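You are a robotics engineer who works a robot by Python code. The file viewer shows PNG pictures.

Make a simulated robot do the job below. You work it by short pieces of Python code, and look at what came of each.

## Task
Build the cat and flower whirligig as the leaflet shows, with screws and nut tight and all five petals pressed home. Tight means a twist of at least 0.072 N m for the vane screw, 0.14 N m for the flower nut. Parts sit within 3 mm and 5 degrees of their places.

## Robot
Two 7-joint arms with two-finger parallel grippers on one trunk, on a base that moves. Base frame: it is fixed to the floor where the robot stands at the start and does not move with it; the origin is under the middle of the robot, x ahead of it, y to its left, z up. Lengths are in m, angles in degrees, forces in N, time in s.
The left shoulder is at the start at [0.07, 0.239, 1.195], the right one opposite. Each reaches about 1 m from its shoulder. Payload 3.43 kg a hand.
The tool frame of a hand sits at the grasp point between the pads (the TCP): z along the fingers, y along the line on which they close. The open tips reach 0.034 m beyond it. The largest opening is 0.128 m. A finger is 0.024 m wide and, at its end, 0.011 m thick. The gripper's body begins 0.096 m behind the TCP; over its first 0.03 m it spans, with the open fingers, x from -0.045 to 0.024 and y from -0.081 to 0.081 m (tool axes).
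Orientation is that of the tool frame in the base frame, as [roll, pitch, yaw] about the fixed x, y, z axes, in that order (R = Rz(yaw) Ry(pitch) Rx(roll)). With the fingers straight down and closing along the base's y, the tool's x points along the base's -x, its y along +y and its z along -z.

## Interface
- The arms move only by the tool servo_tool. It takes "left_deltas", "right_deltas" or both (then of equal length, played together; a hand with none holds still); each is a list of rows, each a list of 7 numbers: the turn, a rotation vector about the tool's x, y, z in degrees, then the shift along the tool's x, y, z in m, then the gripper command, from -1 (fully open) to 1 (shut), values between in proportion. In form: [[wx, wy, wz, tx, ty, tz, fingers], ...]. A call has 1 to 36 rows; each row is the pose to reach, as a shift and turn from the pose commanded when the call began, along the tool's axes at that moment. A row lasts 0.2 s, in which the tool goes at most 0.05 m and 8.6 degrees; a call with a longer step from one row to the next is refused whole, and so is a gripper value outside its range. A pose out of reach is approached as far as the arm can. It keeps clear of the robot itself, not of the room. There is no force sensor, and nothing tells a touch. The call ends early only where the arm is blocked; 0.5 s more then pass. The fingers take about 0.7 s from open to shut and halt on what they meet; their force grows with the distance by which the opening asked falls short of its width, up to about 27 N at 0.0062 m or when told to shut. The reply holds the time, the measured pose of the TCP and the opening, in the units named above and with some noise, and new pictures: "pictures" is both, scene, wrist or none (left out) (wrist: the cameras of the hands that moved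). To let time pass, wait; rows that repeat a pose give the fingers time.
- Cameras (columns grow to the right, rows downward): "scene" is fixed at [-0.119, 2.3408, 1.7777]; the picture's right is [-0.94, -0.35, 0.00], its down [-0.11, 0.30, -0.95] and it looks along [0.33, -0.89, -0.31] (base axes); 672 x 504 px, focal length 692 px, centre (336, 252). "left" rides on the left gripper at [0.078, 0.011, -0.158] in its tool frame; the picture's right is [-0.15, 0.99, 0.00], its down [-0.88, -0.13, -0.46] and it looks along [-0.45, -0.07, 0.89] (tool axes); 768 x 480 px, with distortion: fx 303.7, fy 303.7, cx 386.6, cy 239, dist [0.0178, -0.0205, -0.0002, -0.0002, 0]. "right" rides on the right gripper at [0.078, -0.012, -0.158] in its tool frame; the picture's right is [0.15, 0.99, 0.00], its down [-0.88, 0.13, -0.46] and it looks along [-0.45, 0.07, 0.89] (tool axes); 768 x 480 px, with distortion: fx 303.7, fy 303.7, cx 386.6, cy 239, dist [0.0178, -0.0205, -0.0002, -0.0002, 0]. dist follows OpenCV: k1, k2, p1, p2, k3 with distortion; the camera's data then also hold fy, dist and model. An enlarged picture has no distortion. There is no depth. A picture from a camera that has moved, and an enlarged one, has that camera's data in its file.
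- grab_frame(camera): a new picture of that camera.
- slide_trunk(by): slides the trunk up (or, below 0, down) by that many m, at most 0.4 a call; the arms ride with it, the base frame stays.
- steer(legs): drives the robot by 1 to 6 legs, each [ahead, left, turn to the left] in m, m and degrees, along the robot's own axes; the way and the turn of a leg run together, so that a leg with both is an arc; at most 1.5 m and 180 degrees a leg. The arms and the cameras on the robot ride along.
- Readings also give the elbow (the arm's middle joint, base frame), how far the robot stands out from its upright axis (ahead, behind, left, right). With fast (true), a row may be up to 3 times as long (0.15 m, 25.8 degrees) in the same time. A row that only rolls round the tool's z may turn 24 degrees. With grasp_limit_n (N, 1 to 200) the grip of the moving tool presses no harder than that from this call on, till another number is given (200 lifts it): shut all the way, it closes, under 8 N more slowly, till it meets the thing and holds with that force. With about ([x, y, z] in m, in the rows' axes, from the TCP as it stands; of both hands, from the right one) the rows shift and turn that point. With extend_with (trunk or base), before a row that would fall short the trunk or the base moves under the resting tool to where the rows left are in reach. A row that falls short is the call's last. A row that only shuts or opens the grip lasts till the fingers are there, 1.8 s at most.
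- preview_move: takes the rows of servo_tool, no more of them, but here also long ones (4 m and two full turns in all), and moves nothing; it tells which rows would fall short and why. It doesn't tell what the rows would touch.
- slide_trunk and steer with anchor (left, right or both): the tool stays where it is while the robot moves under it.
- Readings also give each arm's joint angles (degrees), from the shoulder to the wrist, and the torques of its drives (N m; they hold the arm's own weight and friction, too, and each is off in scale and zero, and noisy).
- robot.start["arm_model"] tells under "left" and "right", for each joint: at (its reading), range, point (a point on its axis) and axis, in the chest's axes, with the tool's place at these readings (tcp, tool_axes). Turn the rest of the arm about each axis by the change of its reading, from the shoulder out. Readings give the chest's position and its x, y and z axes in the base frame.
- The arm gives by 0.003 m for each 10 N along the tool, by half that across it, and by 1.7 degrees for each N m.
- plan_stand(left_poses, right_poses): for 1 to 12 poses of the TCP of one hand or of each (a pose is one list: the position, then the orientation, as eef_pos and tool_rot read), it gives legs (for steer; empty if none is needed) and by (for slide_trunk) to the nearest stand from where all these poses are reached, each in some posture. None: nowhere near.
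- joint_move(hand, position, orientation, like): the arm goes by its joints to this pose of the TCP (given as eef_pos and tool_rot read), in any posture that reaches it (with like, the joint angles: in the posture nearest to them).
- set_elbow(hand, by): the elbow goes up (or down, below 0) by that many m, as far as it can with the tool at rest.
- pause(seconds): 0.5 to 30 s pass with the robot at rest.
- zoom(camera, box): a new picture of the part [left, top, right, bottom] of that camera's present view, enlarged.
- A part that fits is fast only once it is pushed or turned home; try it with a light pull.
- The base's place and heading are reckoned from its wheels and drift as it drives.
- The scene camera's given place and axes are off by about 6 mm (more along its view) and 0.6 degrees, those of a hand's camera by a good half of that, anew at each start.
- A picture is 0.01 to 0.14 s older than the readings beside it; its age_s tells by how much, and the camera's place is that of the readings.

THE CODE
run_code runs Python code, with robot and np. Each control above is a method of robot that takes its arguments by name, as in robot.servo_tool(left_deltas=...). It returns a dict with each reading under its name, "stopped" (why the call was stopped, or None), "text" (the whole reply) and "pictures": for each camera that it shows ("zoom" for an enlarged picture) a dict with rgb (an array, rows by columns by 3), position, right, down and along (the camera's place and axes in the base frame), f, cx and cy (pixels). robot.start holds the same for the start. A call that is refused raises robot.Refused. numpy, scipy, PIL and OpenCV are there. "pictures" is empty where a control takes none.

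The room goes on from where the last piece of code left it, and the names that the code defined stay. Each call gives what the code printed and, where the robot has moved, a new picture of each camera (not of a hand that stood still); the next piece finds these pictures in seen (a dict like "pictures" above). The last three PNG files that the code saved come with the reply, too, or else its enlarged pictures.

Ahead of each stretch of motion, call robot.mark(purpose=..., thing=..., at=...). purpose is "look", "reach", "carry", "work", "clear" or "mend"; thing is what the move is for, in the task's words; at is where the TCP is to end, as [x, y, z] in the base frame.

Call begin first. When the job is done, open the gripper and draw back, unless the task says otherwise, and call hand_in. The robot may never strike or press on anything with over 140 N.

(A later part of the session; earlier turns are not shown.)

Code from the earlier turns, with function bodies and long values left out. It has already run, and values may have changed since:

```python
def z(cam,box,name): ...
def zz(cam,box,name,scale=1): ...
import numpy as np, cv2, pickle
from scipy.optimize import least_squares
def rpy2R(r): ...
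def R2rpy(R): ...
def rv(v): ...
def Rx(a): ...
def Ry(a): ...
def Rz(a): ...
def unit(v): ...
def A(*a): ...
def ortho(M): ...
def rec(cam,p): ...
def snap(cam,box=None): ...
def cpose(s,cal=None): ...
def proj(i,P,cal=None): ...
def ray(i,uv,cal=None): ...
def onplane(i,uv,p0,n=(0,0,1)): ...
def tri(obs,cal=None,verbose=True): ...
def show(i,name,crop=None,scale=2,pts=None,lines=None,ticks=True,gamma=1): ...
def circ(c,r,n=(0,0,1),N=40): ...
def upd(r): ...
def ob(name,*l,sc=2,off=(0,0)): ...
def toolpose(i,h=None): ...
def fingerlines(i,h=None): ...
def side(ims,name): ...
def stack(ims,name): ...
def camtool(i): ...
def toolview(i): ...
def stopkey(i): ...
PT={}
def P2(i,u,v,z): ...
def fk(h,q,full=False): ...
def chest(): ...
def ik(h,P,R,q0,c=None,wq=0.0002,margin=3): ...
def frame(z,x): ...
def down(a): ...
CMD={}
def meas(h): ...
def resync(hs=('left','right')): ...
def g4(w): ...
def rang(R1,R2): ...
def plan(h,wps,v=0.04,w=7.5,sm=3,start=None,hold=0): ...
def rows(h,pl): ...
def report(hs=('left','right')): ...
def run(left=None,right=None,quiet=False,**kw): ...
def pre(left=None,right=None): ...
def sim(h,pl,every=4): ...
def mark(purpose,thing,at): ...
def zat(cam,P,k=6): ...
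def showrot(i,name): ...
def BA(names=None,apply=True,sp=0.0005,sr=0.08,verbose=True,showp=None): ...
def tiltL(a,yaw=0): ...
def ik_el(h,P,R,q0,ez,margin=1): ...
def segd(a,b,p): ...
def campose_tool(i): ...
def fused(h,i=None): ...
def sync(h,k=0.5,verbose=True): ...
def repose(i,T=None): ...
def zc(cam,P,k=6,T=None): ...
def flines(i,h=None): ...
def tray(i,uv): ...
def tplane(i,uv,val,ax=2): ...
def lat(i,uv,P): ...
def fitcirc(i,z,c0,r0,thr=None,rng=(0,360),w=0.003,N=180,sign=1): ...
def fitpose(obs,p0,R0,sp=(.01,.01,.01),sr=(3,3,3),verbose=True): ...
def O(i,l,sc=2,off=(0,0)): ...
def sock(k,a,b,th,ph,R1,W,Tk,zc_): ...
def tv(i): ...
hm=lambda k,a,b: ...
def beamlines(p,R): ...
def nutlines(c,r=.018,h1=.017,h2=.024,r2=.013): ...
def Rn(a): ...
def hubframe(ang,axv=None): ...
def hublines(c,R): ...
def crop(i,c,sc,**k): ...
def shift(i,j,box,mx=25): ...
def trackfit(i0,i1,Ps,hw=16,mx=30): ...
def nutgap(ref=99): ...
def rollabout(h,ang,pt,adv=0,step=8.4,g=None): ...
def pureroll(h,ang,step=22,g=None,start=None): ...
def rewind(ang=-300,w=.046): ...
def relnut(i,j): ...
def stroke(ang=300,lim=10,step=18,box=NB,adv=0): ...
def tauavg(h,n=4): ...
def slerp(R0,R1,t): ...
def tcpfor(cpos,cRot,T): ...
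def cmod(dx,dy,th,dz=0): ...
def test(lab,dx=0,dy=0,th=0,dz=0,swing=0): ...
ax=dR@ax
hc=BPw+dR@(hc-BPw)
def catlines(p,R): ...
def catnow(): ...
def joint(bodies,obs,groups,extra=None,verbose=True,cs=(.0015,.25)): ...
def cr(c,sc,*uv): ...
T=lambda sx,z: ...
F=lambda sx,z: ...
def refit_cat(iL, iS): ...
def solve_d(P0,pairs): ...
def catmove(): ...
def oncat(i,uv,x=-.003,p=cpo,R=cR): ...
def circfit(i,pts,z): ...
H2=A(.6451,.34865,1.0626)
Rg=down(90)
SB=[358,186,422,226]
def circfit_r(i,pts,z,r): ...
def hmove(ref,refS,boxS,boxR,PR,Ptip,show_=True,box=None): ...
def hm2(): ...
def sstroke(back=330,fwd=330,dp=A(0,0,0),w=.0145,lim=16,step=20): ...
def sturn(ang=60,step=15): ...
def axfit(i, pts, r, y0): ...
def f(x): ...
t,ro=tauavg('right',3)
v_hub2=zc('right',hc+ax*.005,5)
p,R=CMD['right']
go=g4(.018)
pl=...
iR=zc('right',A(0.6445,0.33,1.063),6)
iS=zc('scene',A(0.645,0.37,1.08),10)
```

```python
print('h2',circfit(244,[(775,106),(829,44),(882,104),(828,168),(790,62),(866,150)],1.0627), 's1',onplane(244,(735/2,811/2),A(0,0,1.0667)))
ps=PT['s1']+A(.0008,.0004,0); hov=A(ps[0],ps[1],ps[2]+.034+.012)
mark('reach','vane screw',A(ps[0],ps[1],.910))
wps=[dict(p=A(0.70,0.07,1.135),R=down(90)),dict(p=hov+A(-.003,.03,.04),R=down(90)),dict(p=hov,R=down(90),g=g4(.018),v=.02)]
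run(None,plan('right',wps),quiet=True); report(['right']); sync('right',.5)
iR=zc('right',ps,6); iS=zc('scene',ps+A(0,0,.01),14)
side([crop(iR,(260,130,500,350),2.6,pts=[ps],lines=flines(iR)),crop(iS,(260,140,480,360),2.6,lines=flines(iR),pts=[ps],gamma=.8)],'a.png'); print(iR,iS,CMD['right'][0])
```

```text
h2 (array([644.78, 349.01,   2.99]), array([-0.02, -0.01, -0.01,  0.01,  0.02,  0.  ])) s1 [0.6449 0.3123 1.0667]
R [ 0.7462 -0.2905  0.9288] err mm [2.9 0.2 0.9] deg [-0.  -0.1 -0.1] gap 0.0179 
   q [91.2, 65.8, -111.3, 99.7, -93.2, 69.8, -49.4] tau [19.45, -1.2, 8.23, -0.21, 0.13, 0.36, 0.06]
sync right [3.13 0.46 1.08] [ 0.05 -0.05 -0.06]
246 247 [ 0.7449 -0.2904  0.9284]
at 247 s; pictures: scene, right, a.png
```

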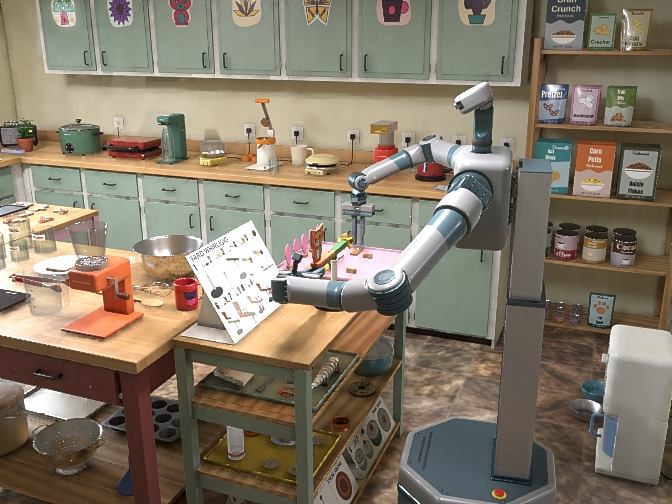

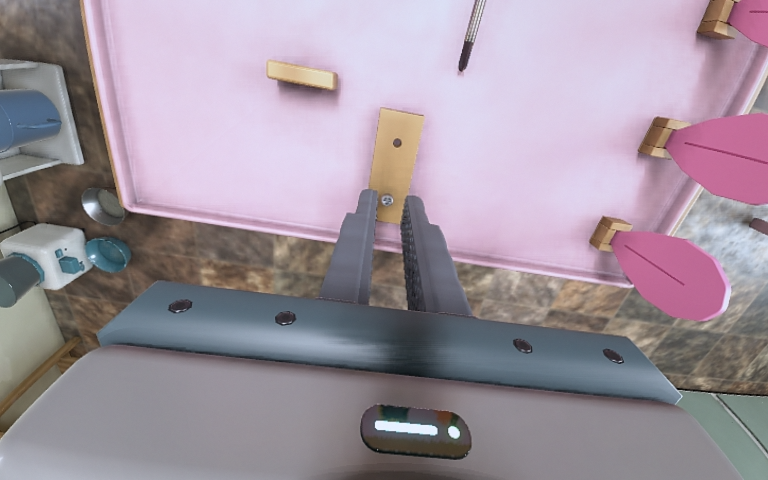

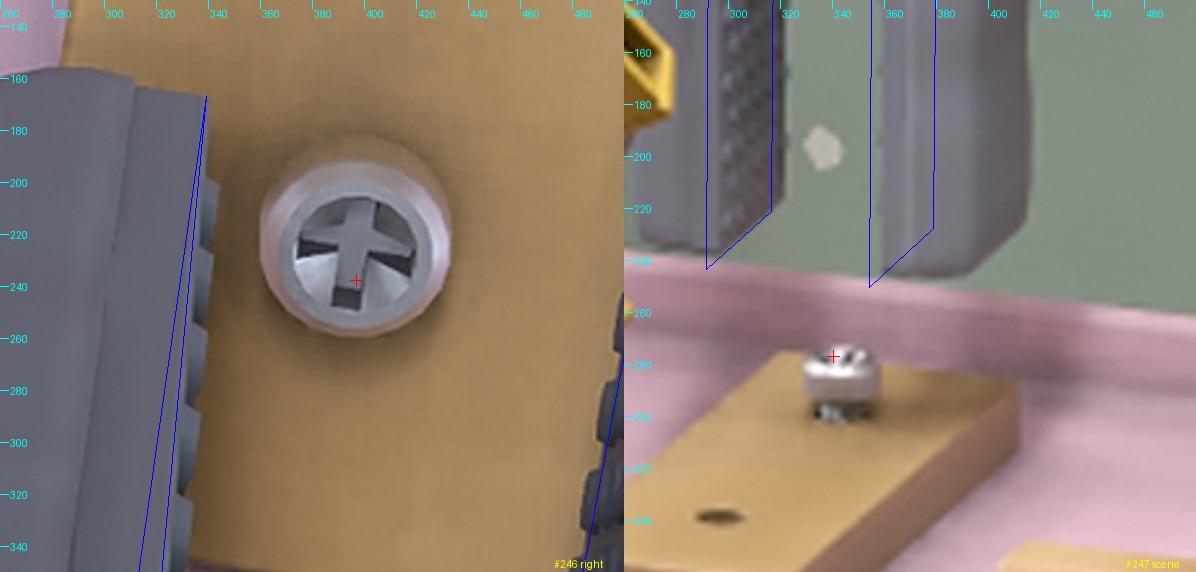

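```python
P=onplane(246,(396.5,228.5),A(0,0,.8819-.0014)); print(P)
pg=A(P[0],P[1]-.0002,P[2]+.0283-.0002)
run(None,plan('right',[dict(p=pg+A(0,0,.008),R=Rg,v=.008),dict(p=pg,R=Rg,v=.004)]),quiet=True); report(['right'])
iR=snap('right',[358,192,422,232]); repose(iR); iS=zc('scene',ps+A(0,0,.01),14)
side([crop(iR,(260,110,500,350),2.4,pts=[CMD['right'][0]+A(0,0,-.0283)]),crop(iS,(260,140,480,360),2.6,lines=flines(iR),gamma=.8)],'a.png'); print(iR,iS)
```

```text
[ 0.7432 -0.29    0.8805]
R [ 0.7422 -0.2881  0.9091] err mm [-1.   2.1  0.5] deg [-0.  -0.1 -0.1] gap 0.0179 
   q [89.1, 65.2, -111.5, 99.3, -94.3, 67.7, -48.8] tau [20.15, 0.6, 7.48, 0.55, 0.04, 0.28, 0.07]
248 249
at 249 s; pictures: scene, right, a.png
```

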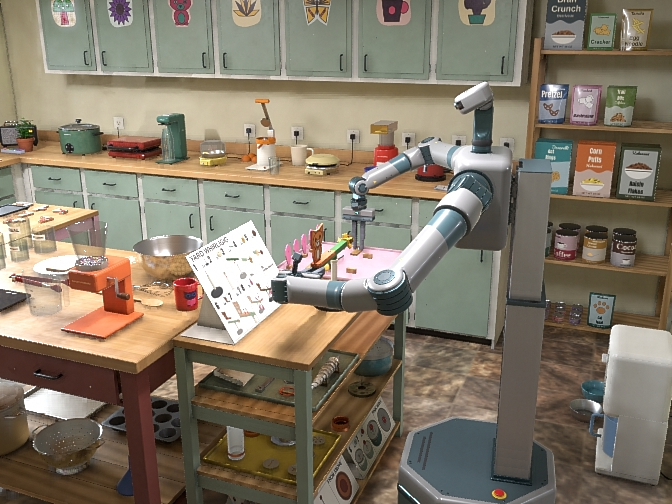

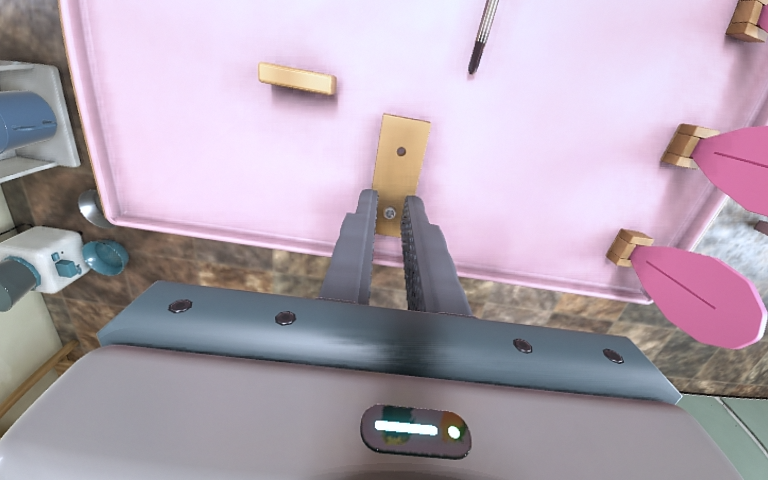

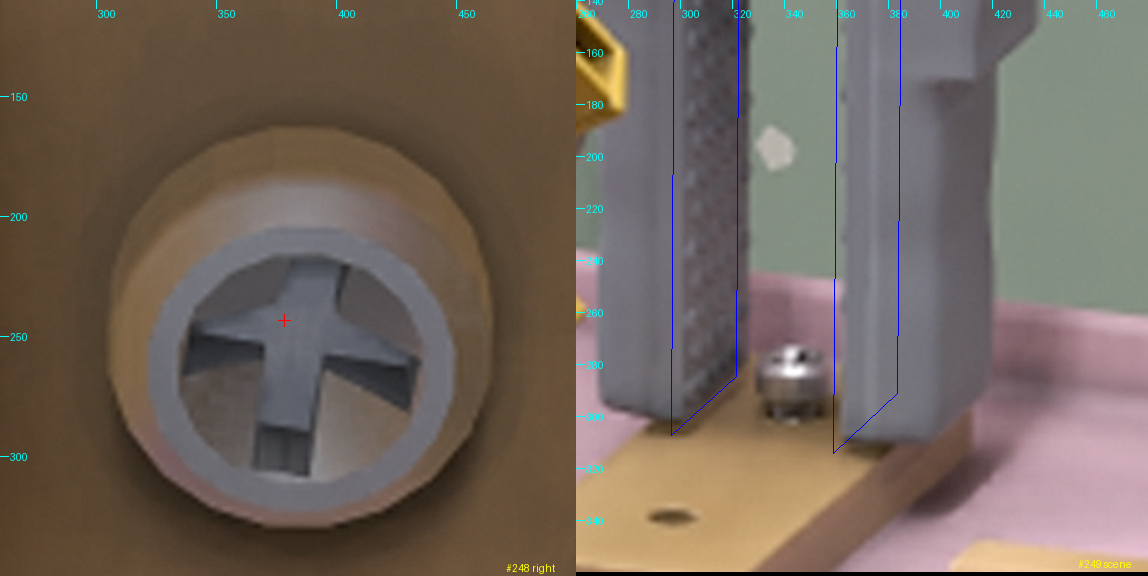

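```python
p,R=CMD['right']; p=p+A(.0005,-.0011,0)
run(None,[(p,R,g4(.013)),(p,R,1.0),(p,R,1.0),(p,R,1.0)],quiet=True,grasp_limit_n=16); report(['right'])
i0=snap('right',[358,192,422,232])
mark('carry','vane screw',H2+A(0,0,.04))
run(None,plan('right',[dict(p=p+A(0,0,.010),R=R,v=.004),dict(p=p+A(0,0,.022),R=R,v=.008)]),quiet=True); report(['right'])
i1=snap('right',[358,192,422,232]); iS=zc('scene',ps+A(0,0,.01),14)
side([crop(i0,(260,110,500,350),2),crop(i1,(260,110,500,350),2),crop(iS,(260,140,480,380),2,gamma=.8)],'a.png'); print(i0,i1,iS)
pv2=[zc('right',A(.926,y,.91),3) for y in (-.296,-.221)]; sdv2=zc('right',PT['sdtip']+A(0,.008,0),8); print(pv2,sdv2)
```

```text
R [ 0.7444 -0.2921  0.91  ] err mm [ 0.7 -0.8  1.4] deg [ 0.1  0.2 -0.1] gap 0.0079 
   q [89.0, 65.2, -111.5, 98.9, -94.1, 67.9, -49.2] tau [20.39, -0.73, 8.17, 0.48, 0.05, 0.4, 0.19]
R [ 0.7422 -0.2907  0.9307] err mm [-1.5  0.6  0.1] deg [ 0.1  0.2 -0.1] gap 0.0079 
   q [90.8, 66.0, -110.5, 100.1, -93.3, 70.4, -49.2] tau [20.48, -0.16, 8.24, 0.09, 0.1, 0.46, 0.02]
250 251 252
[253, 254] 255
at 252 s; pictures: scene, right, a.png
```

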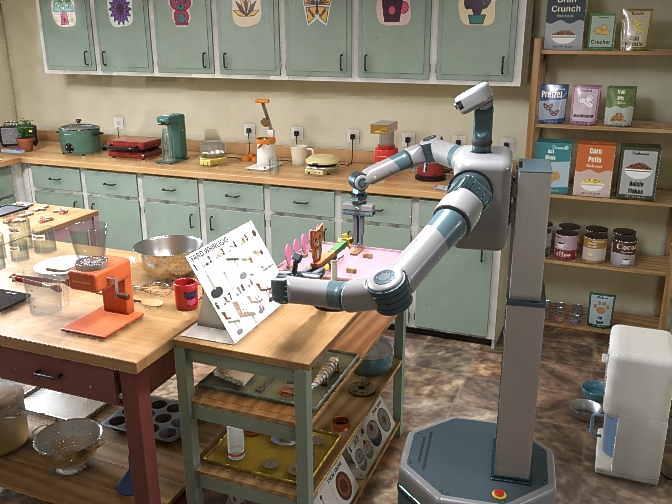

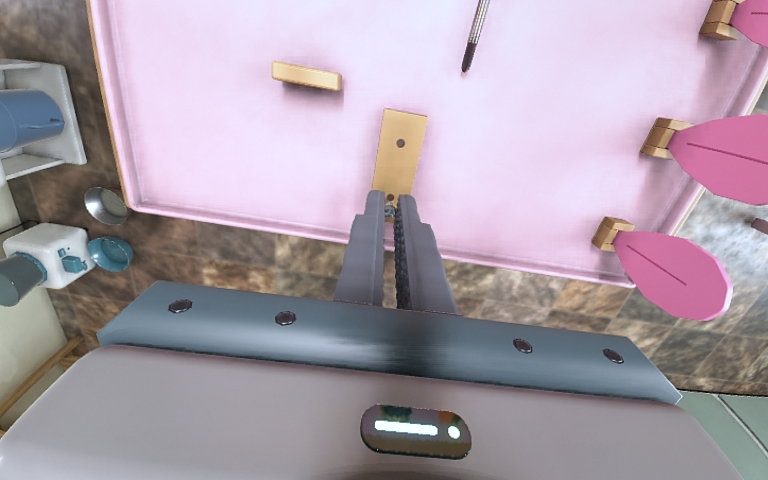

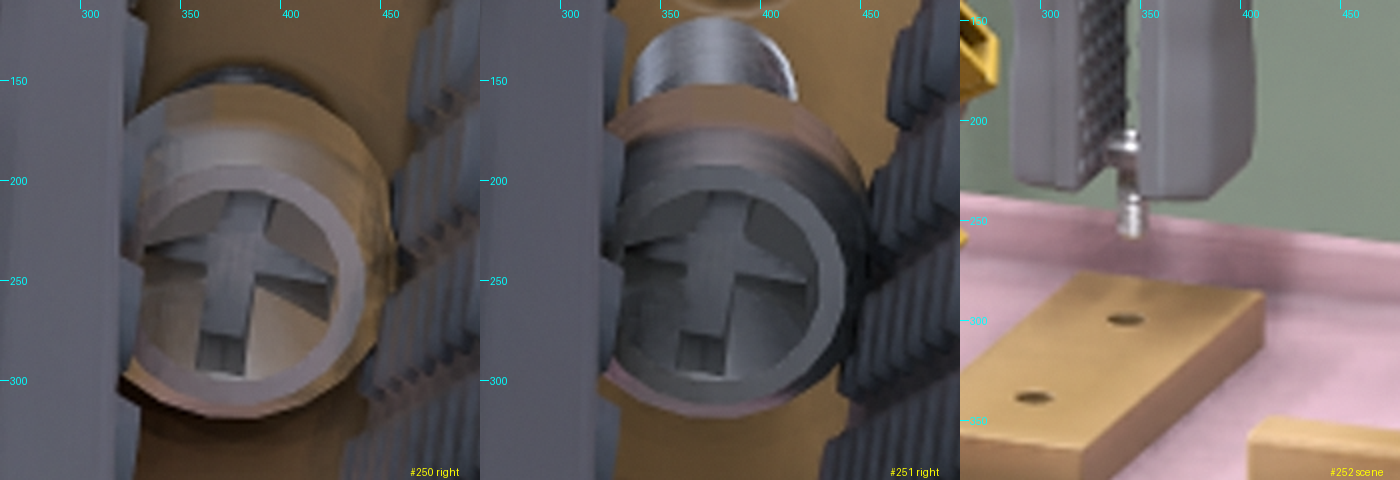

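```python
print(tplane(251,(377,246),0.0283), tplane(251,(376.5,156),0.0428))
scrT=A(-.0003,0.0,.0437); H2=A(.6448,.3490,1.0627); R2=down(125); p2=H2+A(0,0,.006)-R2@scrT
wps=[dict(p=A(.735,-.22,1.0),R=down(95)),dict(p=A(.705,.08,1.135),R=down(112)),dict(p=p2+A(.005,-.035,.022),R=R2),dict(p=p2,R=R2,v=.012)]
pl=plan('right',wps); pre(None,pl)
run(None,pl,quiet=True); report(['right']); sync('right',.5)
HZ=H2+A(0,0,.008)
iR=snap('right',SB); repose(iR); iS=zc('scene',HZ,14); iL=zc('left',HZ,8)
p,R=CMD['right']; tip=p+R@scrT
show(iR,'a.png',pts=[H2,tip],gamma=.7); 
side([crop(iS,(236,150,436,350),3,pts=[H2,tip],gamma=.7),crop(iL,(284,140,484,340),3,pts=[H2,tip],gamma=.7)],'b.png'); print(iR,iS,iL,tip)
```

```text
[-0.0002 -0.0001  0.0283] [-0.0003  0.      0.0428]
24 rows: every row is in reach
R [0.6419 0.349  1.1107] err mm [-2.7 -0.2 -1.7] deg [0.08 0.06 0.2 ] gap 0.0079 
   q [102.5, -6.8, -96.4, 84.1, -77.0, 83.3, -29.6] tau [27.25, 3.13, 8.68, -1.98, 0.07, 0.33, 0.11]
sync right [-2.26 -0.07 -1.39] [0.09 0.02 0.22]
256 257 258 [0.6437 0.349  1.068 ]
at 257 s; pictures: scene, right, a.png, b.png
```

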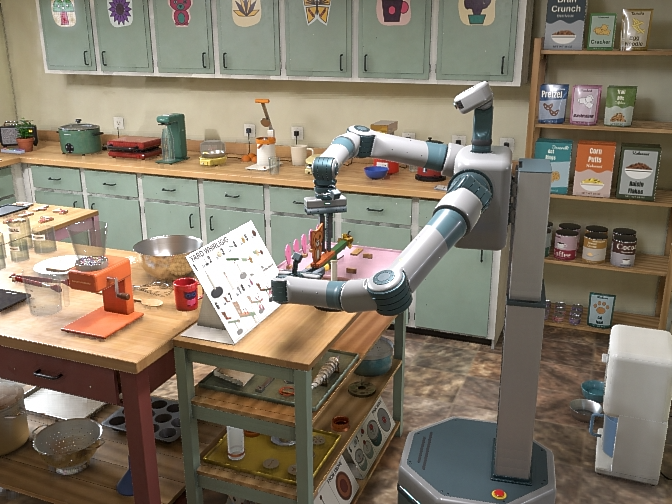

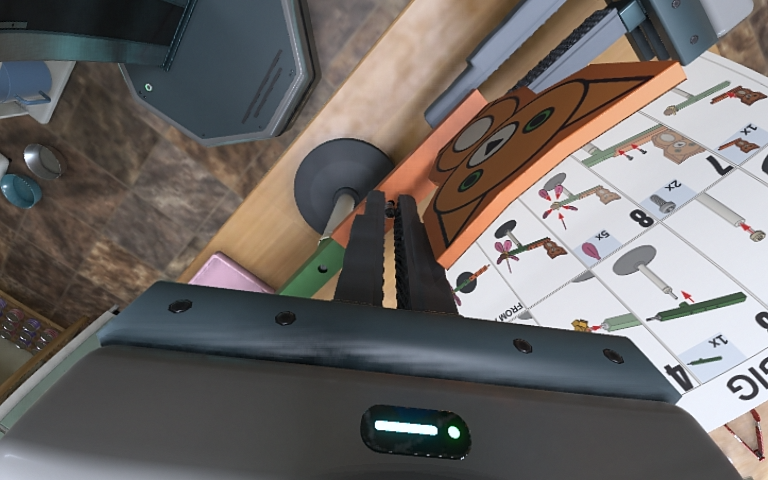

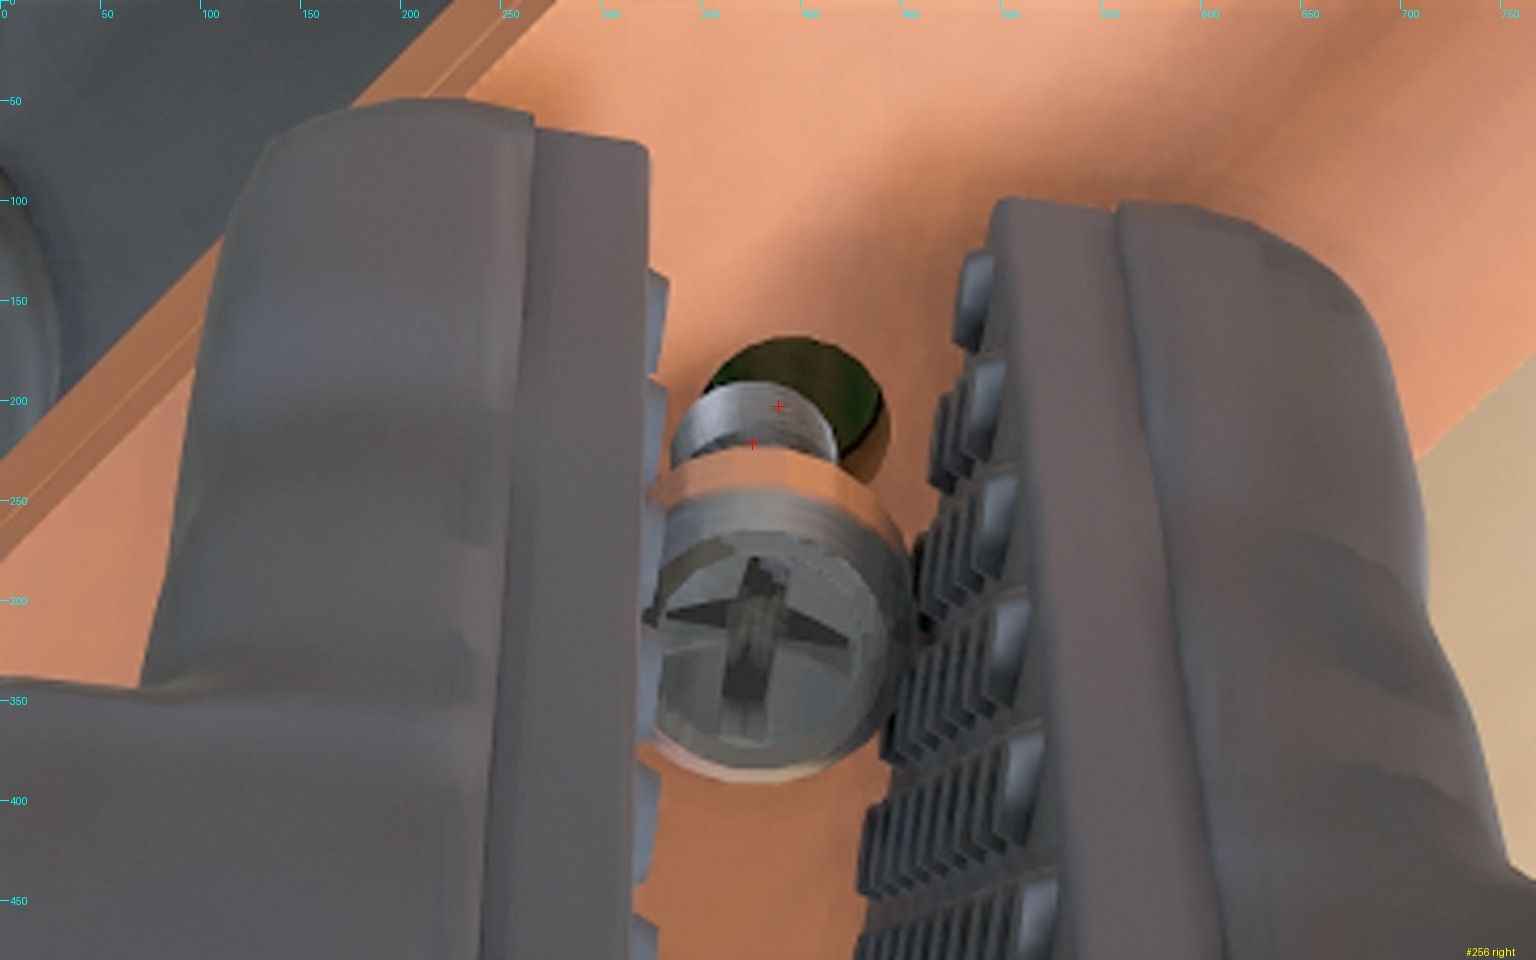

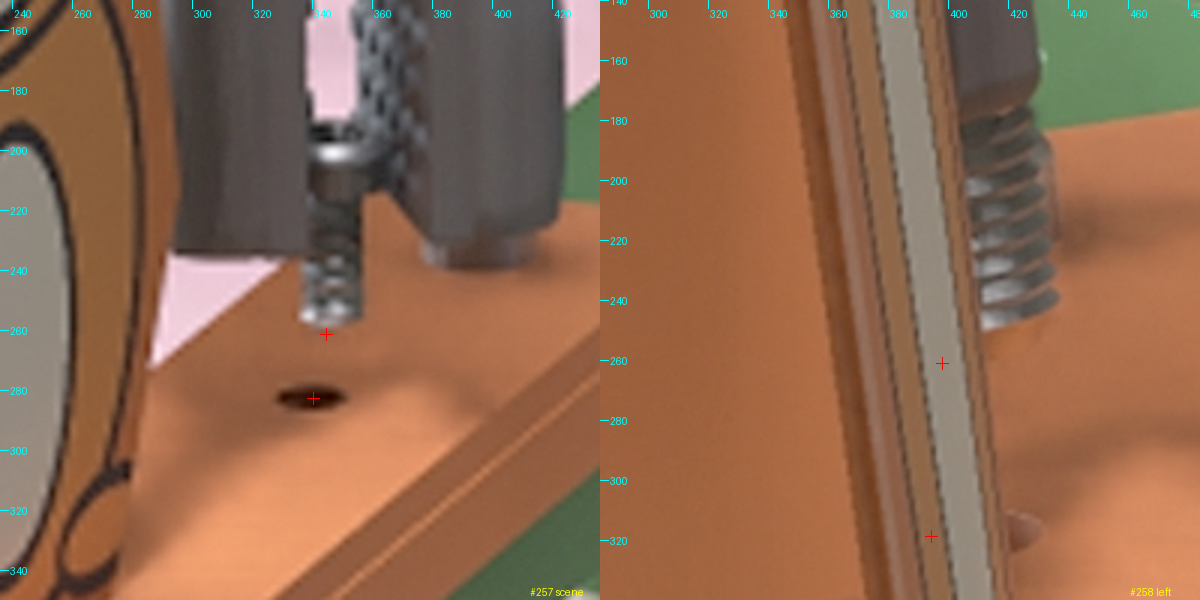

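```python
def holefit(iR,pts,iS,dpx,tip,r=.00296):
    def f(d):
        c=tip+d*1e-3; P=np.array([onplane(iR,(u/2,v/2),c) for u,v in pts])
        return np.r_[(np.linalg.norm(P-c,axis=1)-r)*1e3/.08,(proj(iS,tip)-proj(iS,c)-np.array(dpx))/.5]
    s=least_squares(f,A(0,0,-5.)); print(np.round(s.x,2),np.round(s.fun,1)); return s.x*1e-3
d=holefit(256,[(706,388),(745,350),(795,335),(845,350),(875,382),(891,425),(882,465),(870,484)],257,(7.0,-25.8),tip)
p,R=CMD['right']; q=p+A(d[0],d[1],0)
run(None,[(q+A(0,0,-z),R,1.0) for z in (.0008,.0025,.004,-d[2]-.0015)],quiet=True); report(['right'])
iR=snap('right',SB); repose(iR); iS=zc('scene',HZ,14); iL=zc('left',HZ,8); p,R=CMD['right']; tip=p+R@scrT
side([crop(iR,(300,140,480,320),3.3,gamma=.7),crop(iS,(300,210,400,310),6,gamma=.7),crop(iL,(380,240,480,340),6,gamma=.7)],'a.png'); print(iR,iS,iL)
```

```text
[ 2.3  -0.56 -6.7 ] [ 0.2 -0.4  0.5  0.1 -0.6  0.7  0.6  0.8  2.3  0.5]
R [0.6446 0.3491 1.1067] err mm [-1.2  0.4  0.2] deg [0.04 0.05 0.09] gap 0.0079 
   q [102.1, -6.7, -96.7, 83.9, -77.3, 83.1, -29.9] tau [27.49, 2.1, 8.11, -2.39, 0.14, 0.19, -0.09]
259 260 261
at 258 s; pictures: scene, right, a.png
```

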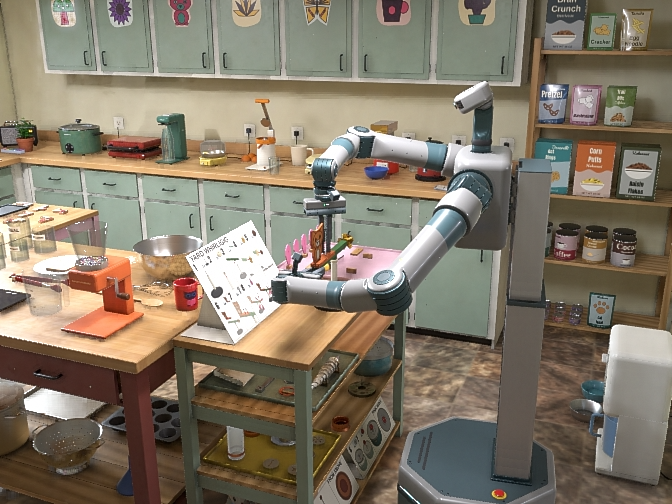

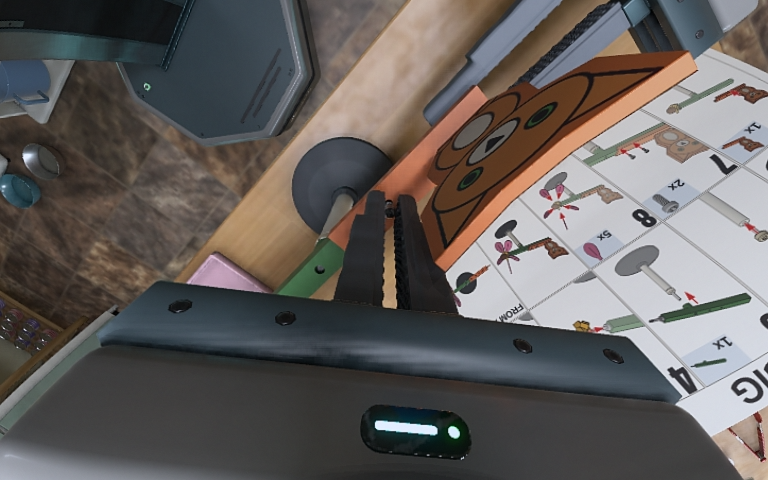

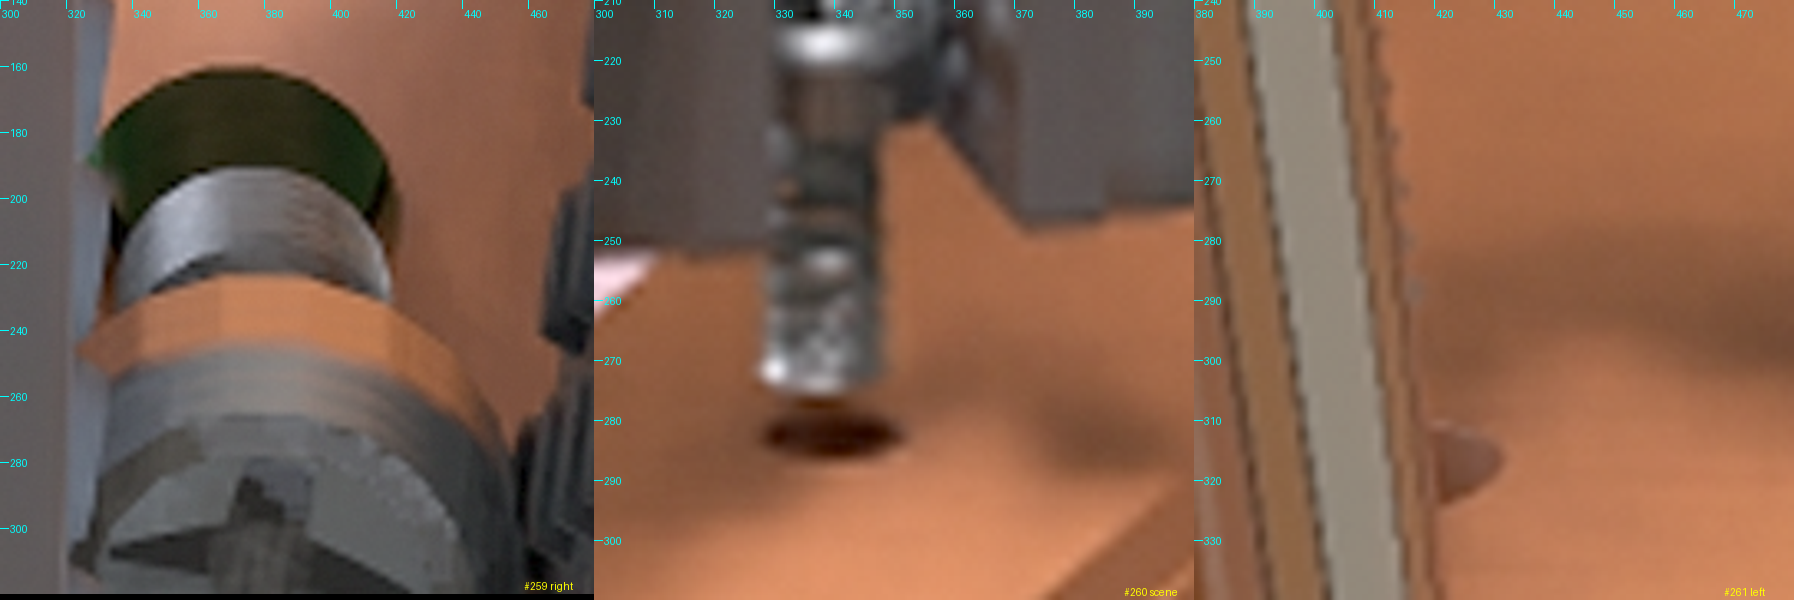

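```python
d=holefit(259,[(2*u,2*v) for u,v in [(330,180),(350,165),(371,160),(395,166),(412,182),(420,205),(418,220)]],260,(-1.7,-10),tip)
p,R=CMD['right']; q=p+A(d[0]*.8,d[1]*.9,0); zs=-d[2]
run(None,[(q+A(0,0,-z),R,1.0) for z in (.0005,zs,zs+.0017,zs+.0033)],quiet=True); report(['right'])
def look2():
    iR=snap('right',SB); repose(iR); iS=zc('scene',HZ,14); iL=zc('left',HZ,8)
    print('scene finger shift',shift(260,iS,(365,215,425,255),mx=70),'head in hand',shift(259,iR,(335,270,440,380)),'cmd dz',(CMD['right'][0]-p)*1e3)
    side([crop(iR,(300,140,480,320),3.3,gamma=.7),crop(iS,(300,210,400,310),6,gamma=.7),crop(iL,(380,240,480,340),6,gamma=.7)],'a.png'); print(iR,iS,iL)
look2()
```

```text
[-0.27 -0.2  -2.48] [ 0.3 -0.4  0.1  0.1 -0.3  0.2  0.3  0.4  0.1]
R [0.645  0.3484 1.1017] err mm [-0.6 -0.1  1. ] deg [0.12 0.11 0.09] gap 0.0079 
   q [101.6, -6.6, -97.0, 84.2, -77.7, 82.7, -29.8] tau [26.5, 2.16, 7.37, -1.01, 0.02, 0.22, 0.01]
scene finger shift (array([-64.6183,  48.7965]), 0.72) head in hand (array([-0.0181,  0.0346]), 0.99) cmd dz [-0.2132 -0.1836 -5.7762]
262 263 264
at 259 s; pictures: scene, right, a.png
```

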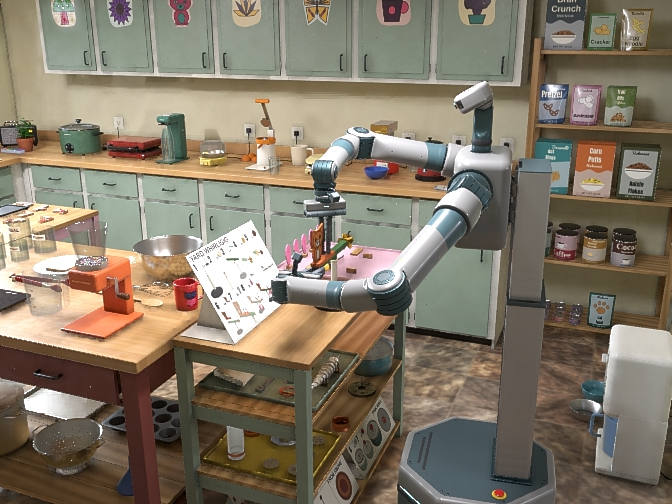

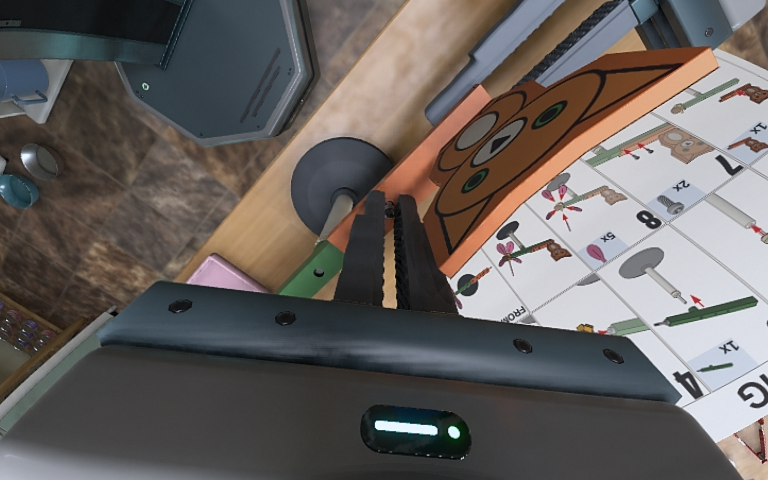

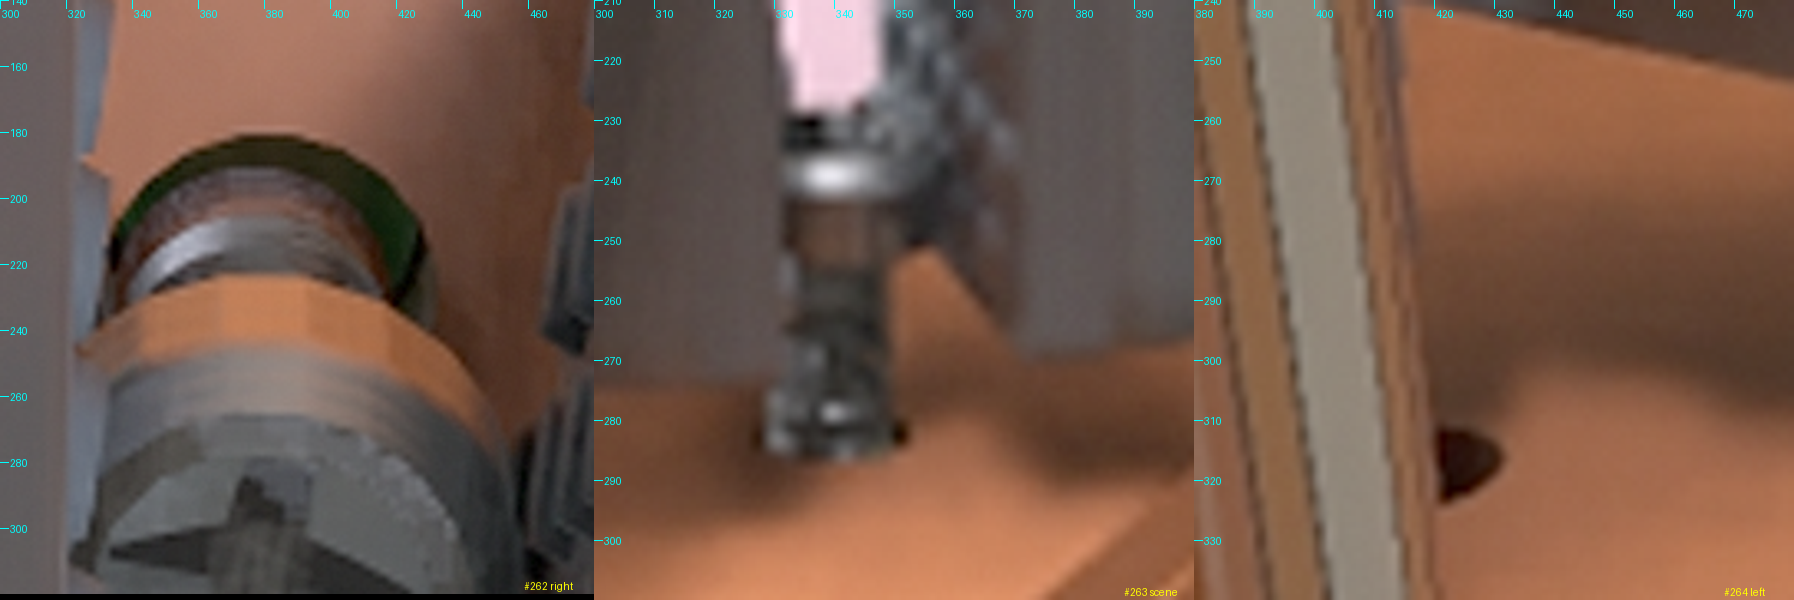

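```python
p,R=CMD['right']; tip=p+R@scrT
print(shift(260,263,(328,205,362,236),mx=40))
d=holefit(262,[(2*u,2*v) for u,v in [(334,210),(350,190),(381,180.5),(405,187),(422,203),(431,222),(432,237)]],263,(-1.0,12.0),tip)
side([crop(262,(320,170,445,260),6,gamma=.5,lines=[circ(tip+d,.00296),circ(tip+A(0,0,d[2]),.00245),circ(tip+A(0,0,.0007),.00245)]),crop(262,(320,170,445,260),6,gamma=.5)],'a.png')
```

```text
(array([ 1.1118, 21.746 ]), 0.96)
[-0.41  0.76  3.26] [ 0.   0.3  0.2 -0.2 -0.8  0.4  1.5  1.3  0.3]
at 259 s; pictures: a.png
```

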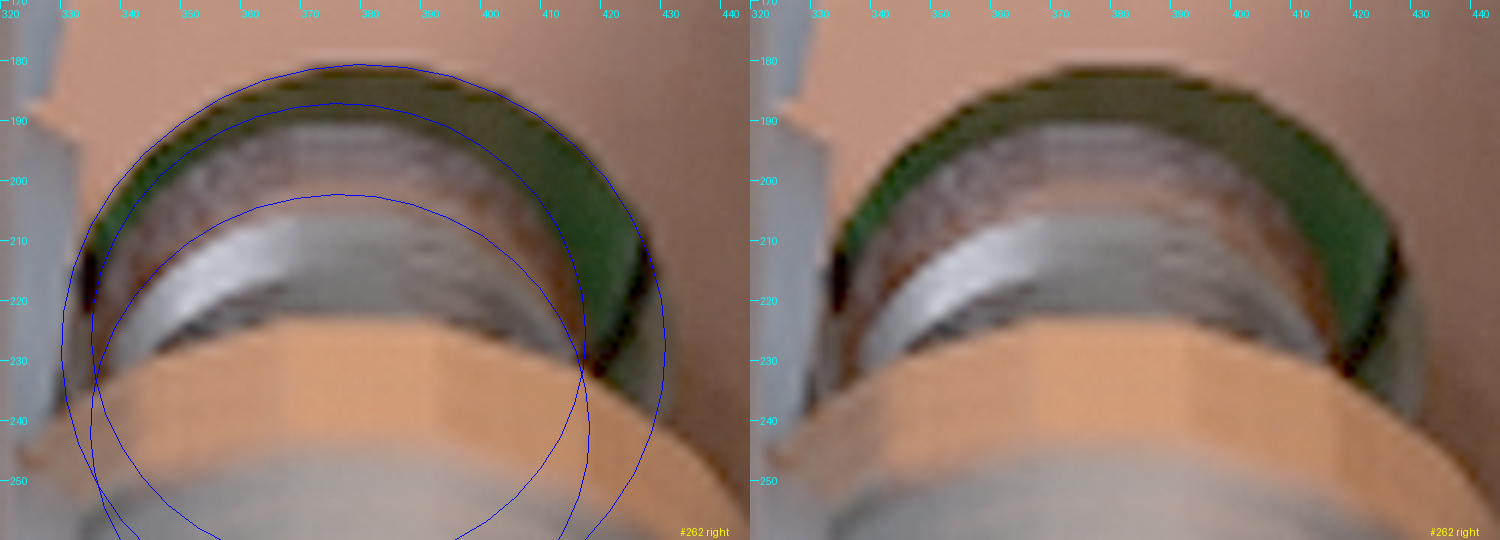

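```python
p,R=CMD['right']; q=p+A(-.0003,.0005,0)
run(None,[(q+A(0,0,-z),R,1.0) for z in (0,.001,.002,.003)],quiet=True); report(['right'])
def look2():
    iR=snap('right',SB); repose(iR); iS=zc('scene',HZ,14); iL=zc('left',HZ,8)
    s=shift(260,iS,(328,205,362,236),mx=60); print('head shift',s,'depth',s[0][1]/3.92-2.4,'head in hand',shift(259,iR,(335,270,440,380)),'cmd dz',(CMD['right'][0]-p)*1e3)
    side([crop(iR,(300,140,480,320),3.3,gamma=.7),crop(iS,(300,210,400,310),6,gamma=.7),crop(iL,(380,240,480,340),6,gamma=.7)],'a.png'); print(iR,iS,iL)
look2()
```

```text
R [0.6453 0.3487 1.0983] err mm [ 0.  -0.3  0.6] deg [0.12 0.11 0.09] gap 0.0079 
   q [101.4, -6.8, -97.2, 84.1, -78.0, 82.5, -29.7] tau [27.9, 1.8, 8.14, -3.17, -0.13, 0.48, -0.06]
head shift (array([ 1.5495, 39.2873]), 0.91) depth 7.622273269120832 head in hand (array([ 0.0096, -0.5606]), 0.93) cmd dz [-0.3  0.5 -3. ]
265 266 267
at 261 s; pictures: scene, right, a.png
```

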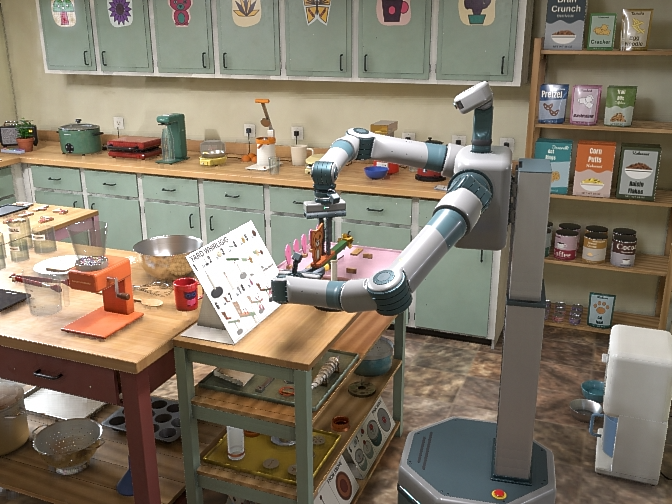

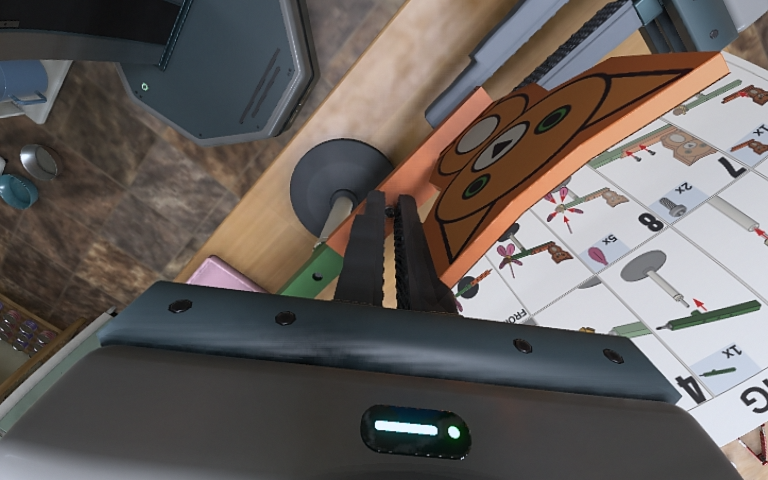

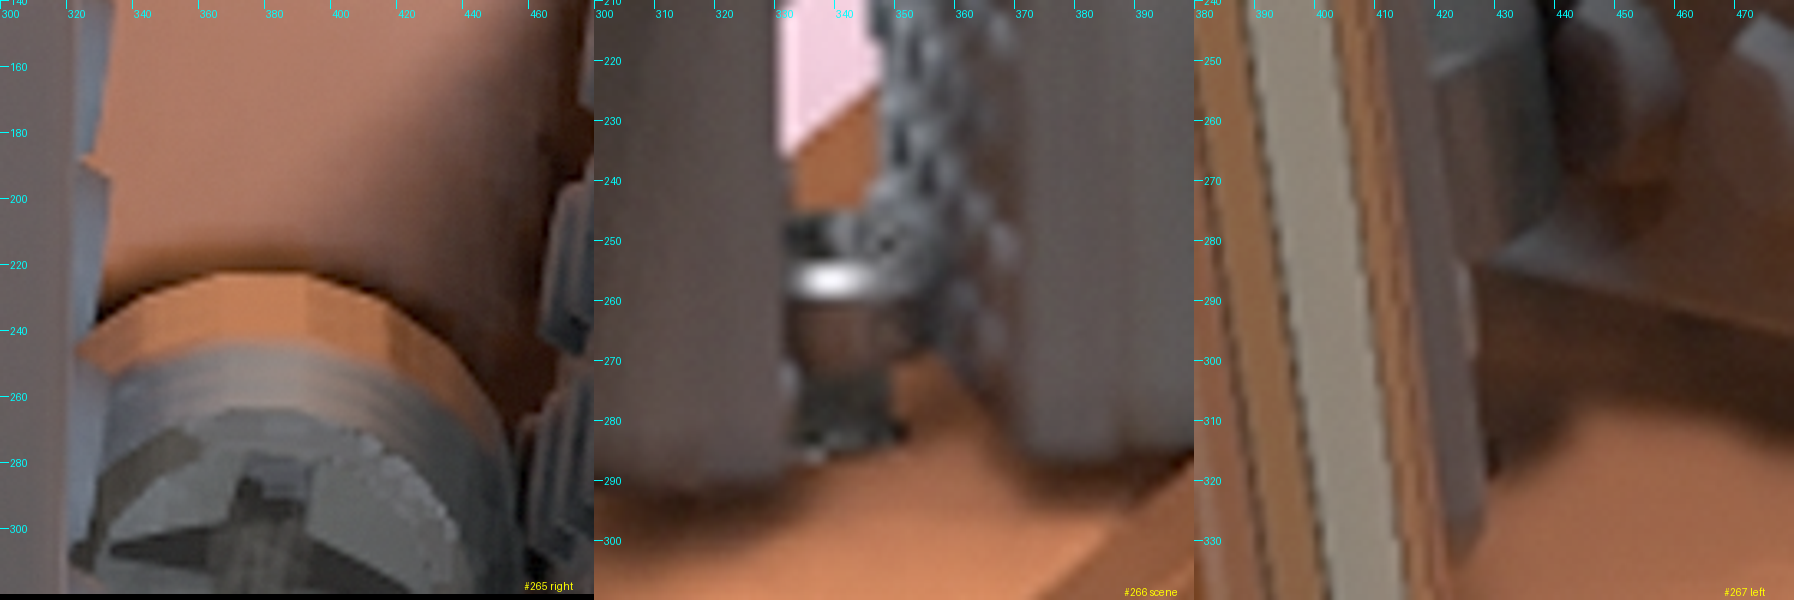

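```python
p,R=CMD['right']
run(None,[(p+A(0,0,-z),R,1.0) for z in (.0008,.0016)],quiet=True); report(['right']); look2()
mark('work','vane screw',CMD['right'][0])
run(None,pureroll('right',72,12),quiet=True); report(['right'])
iR=snap('right',SB); iS=zc('scene',HZ,14); side([crop(iR,(300,200,480,420),2.7,gamma=.7),crop(iS,(236,170,436,330),3.7,gamma=.7)],'b.png'); print(iR,iS)
```

```text
R [0.6452 0.3487 1.0982] err mm [-0.1 -0.3  2.1] deg [0.12 0.11 0.09] gap 0.0079 
   q [101.3, -6.8, -97.2, 84.0, -78.0, 82.5, -29.8] tau [26.64, 2.49, 6.93, -1.12, 0.18, 0.43, 0.03]
head shift (array([ 1.336 , 39.8246]), 0.92) depth 7.759348341047156 head in hand (array([-0.0279, -0.5169]), 0.94) cmd dz [ 0.   0.  -1.6]
268 269 270
R [0.6455 0.3489 1.098 ] err mm [ 0.2 -0.1  1.9] deg [-0.05 -0.01 -0.01] gap 0.0079 
   q [105.7, -7.7, -102.8, 83.8, -72.6, 77.3, 41.0] tau [26.01, 2.95, 7.61, -1.03, 0.42, 0.53, 0.08]
271 272
at 263 s; pictures: scene, right, a.png, b.png
```

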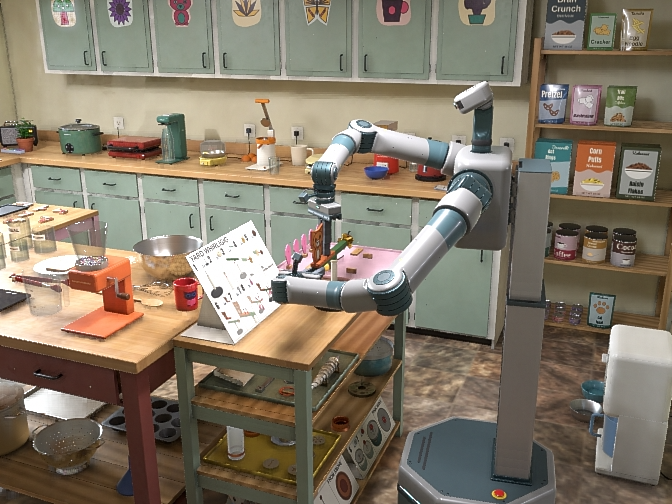

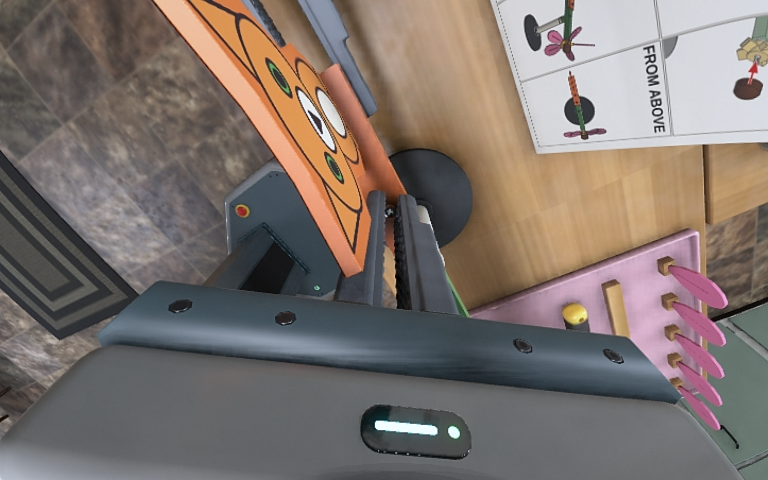

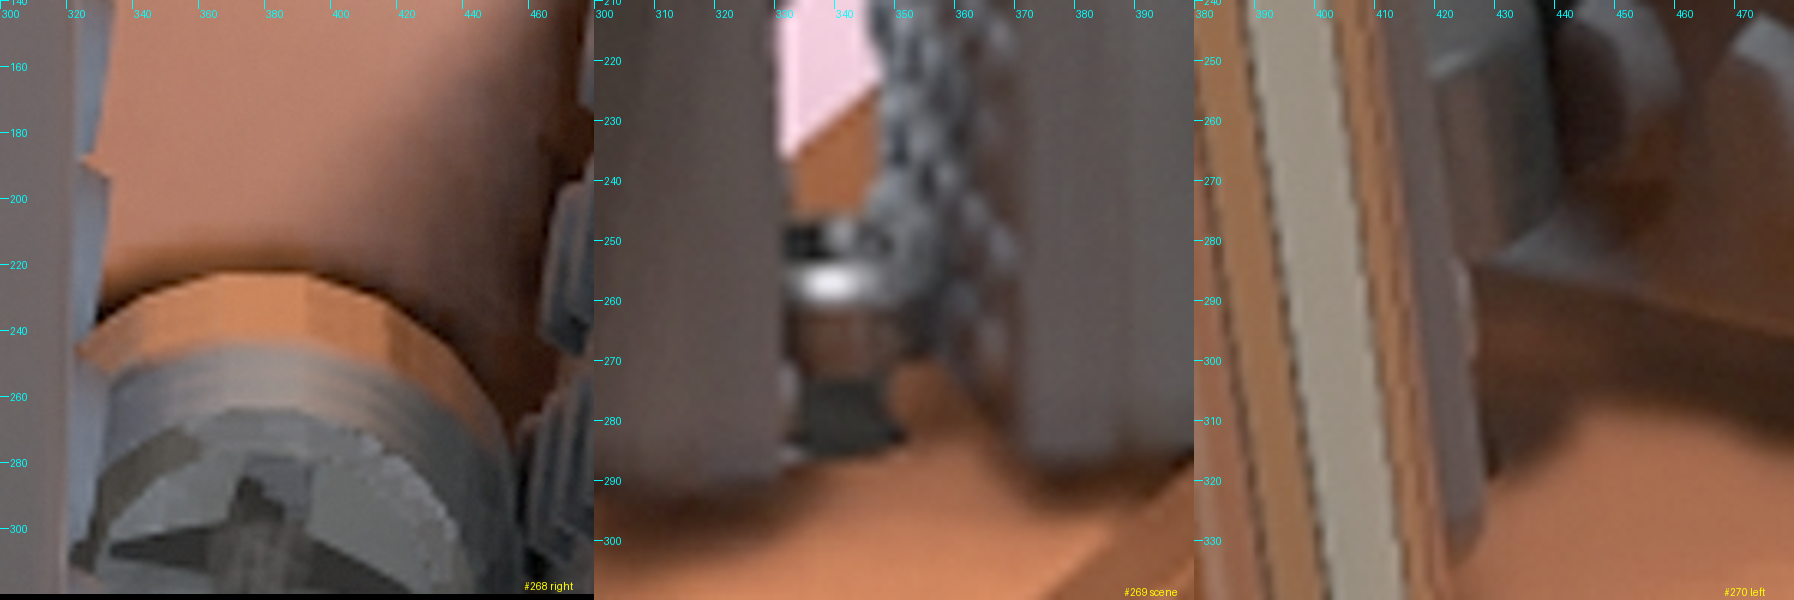

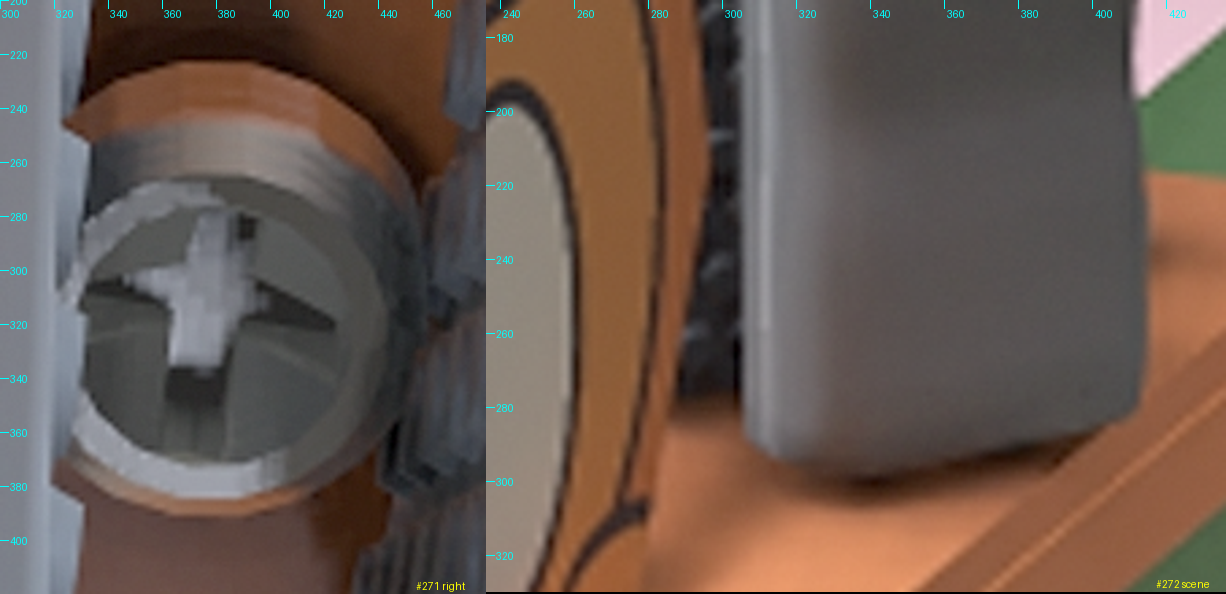

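```python
show(95,'a.png',scale=1.5); show(236,'b.png',scale=1.5); show(255,'c.png',scale=1.5,gamma=.45)
```

```text
at 263 s; pictures: a.png, b.png, c.png
```

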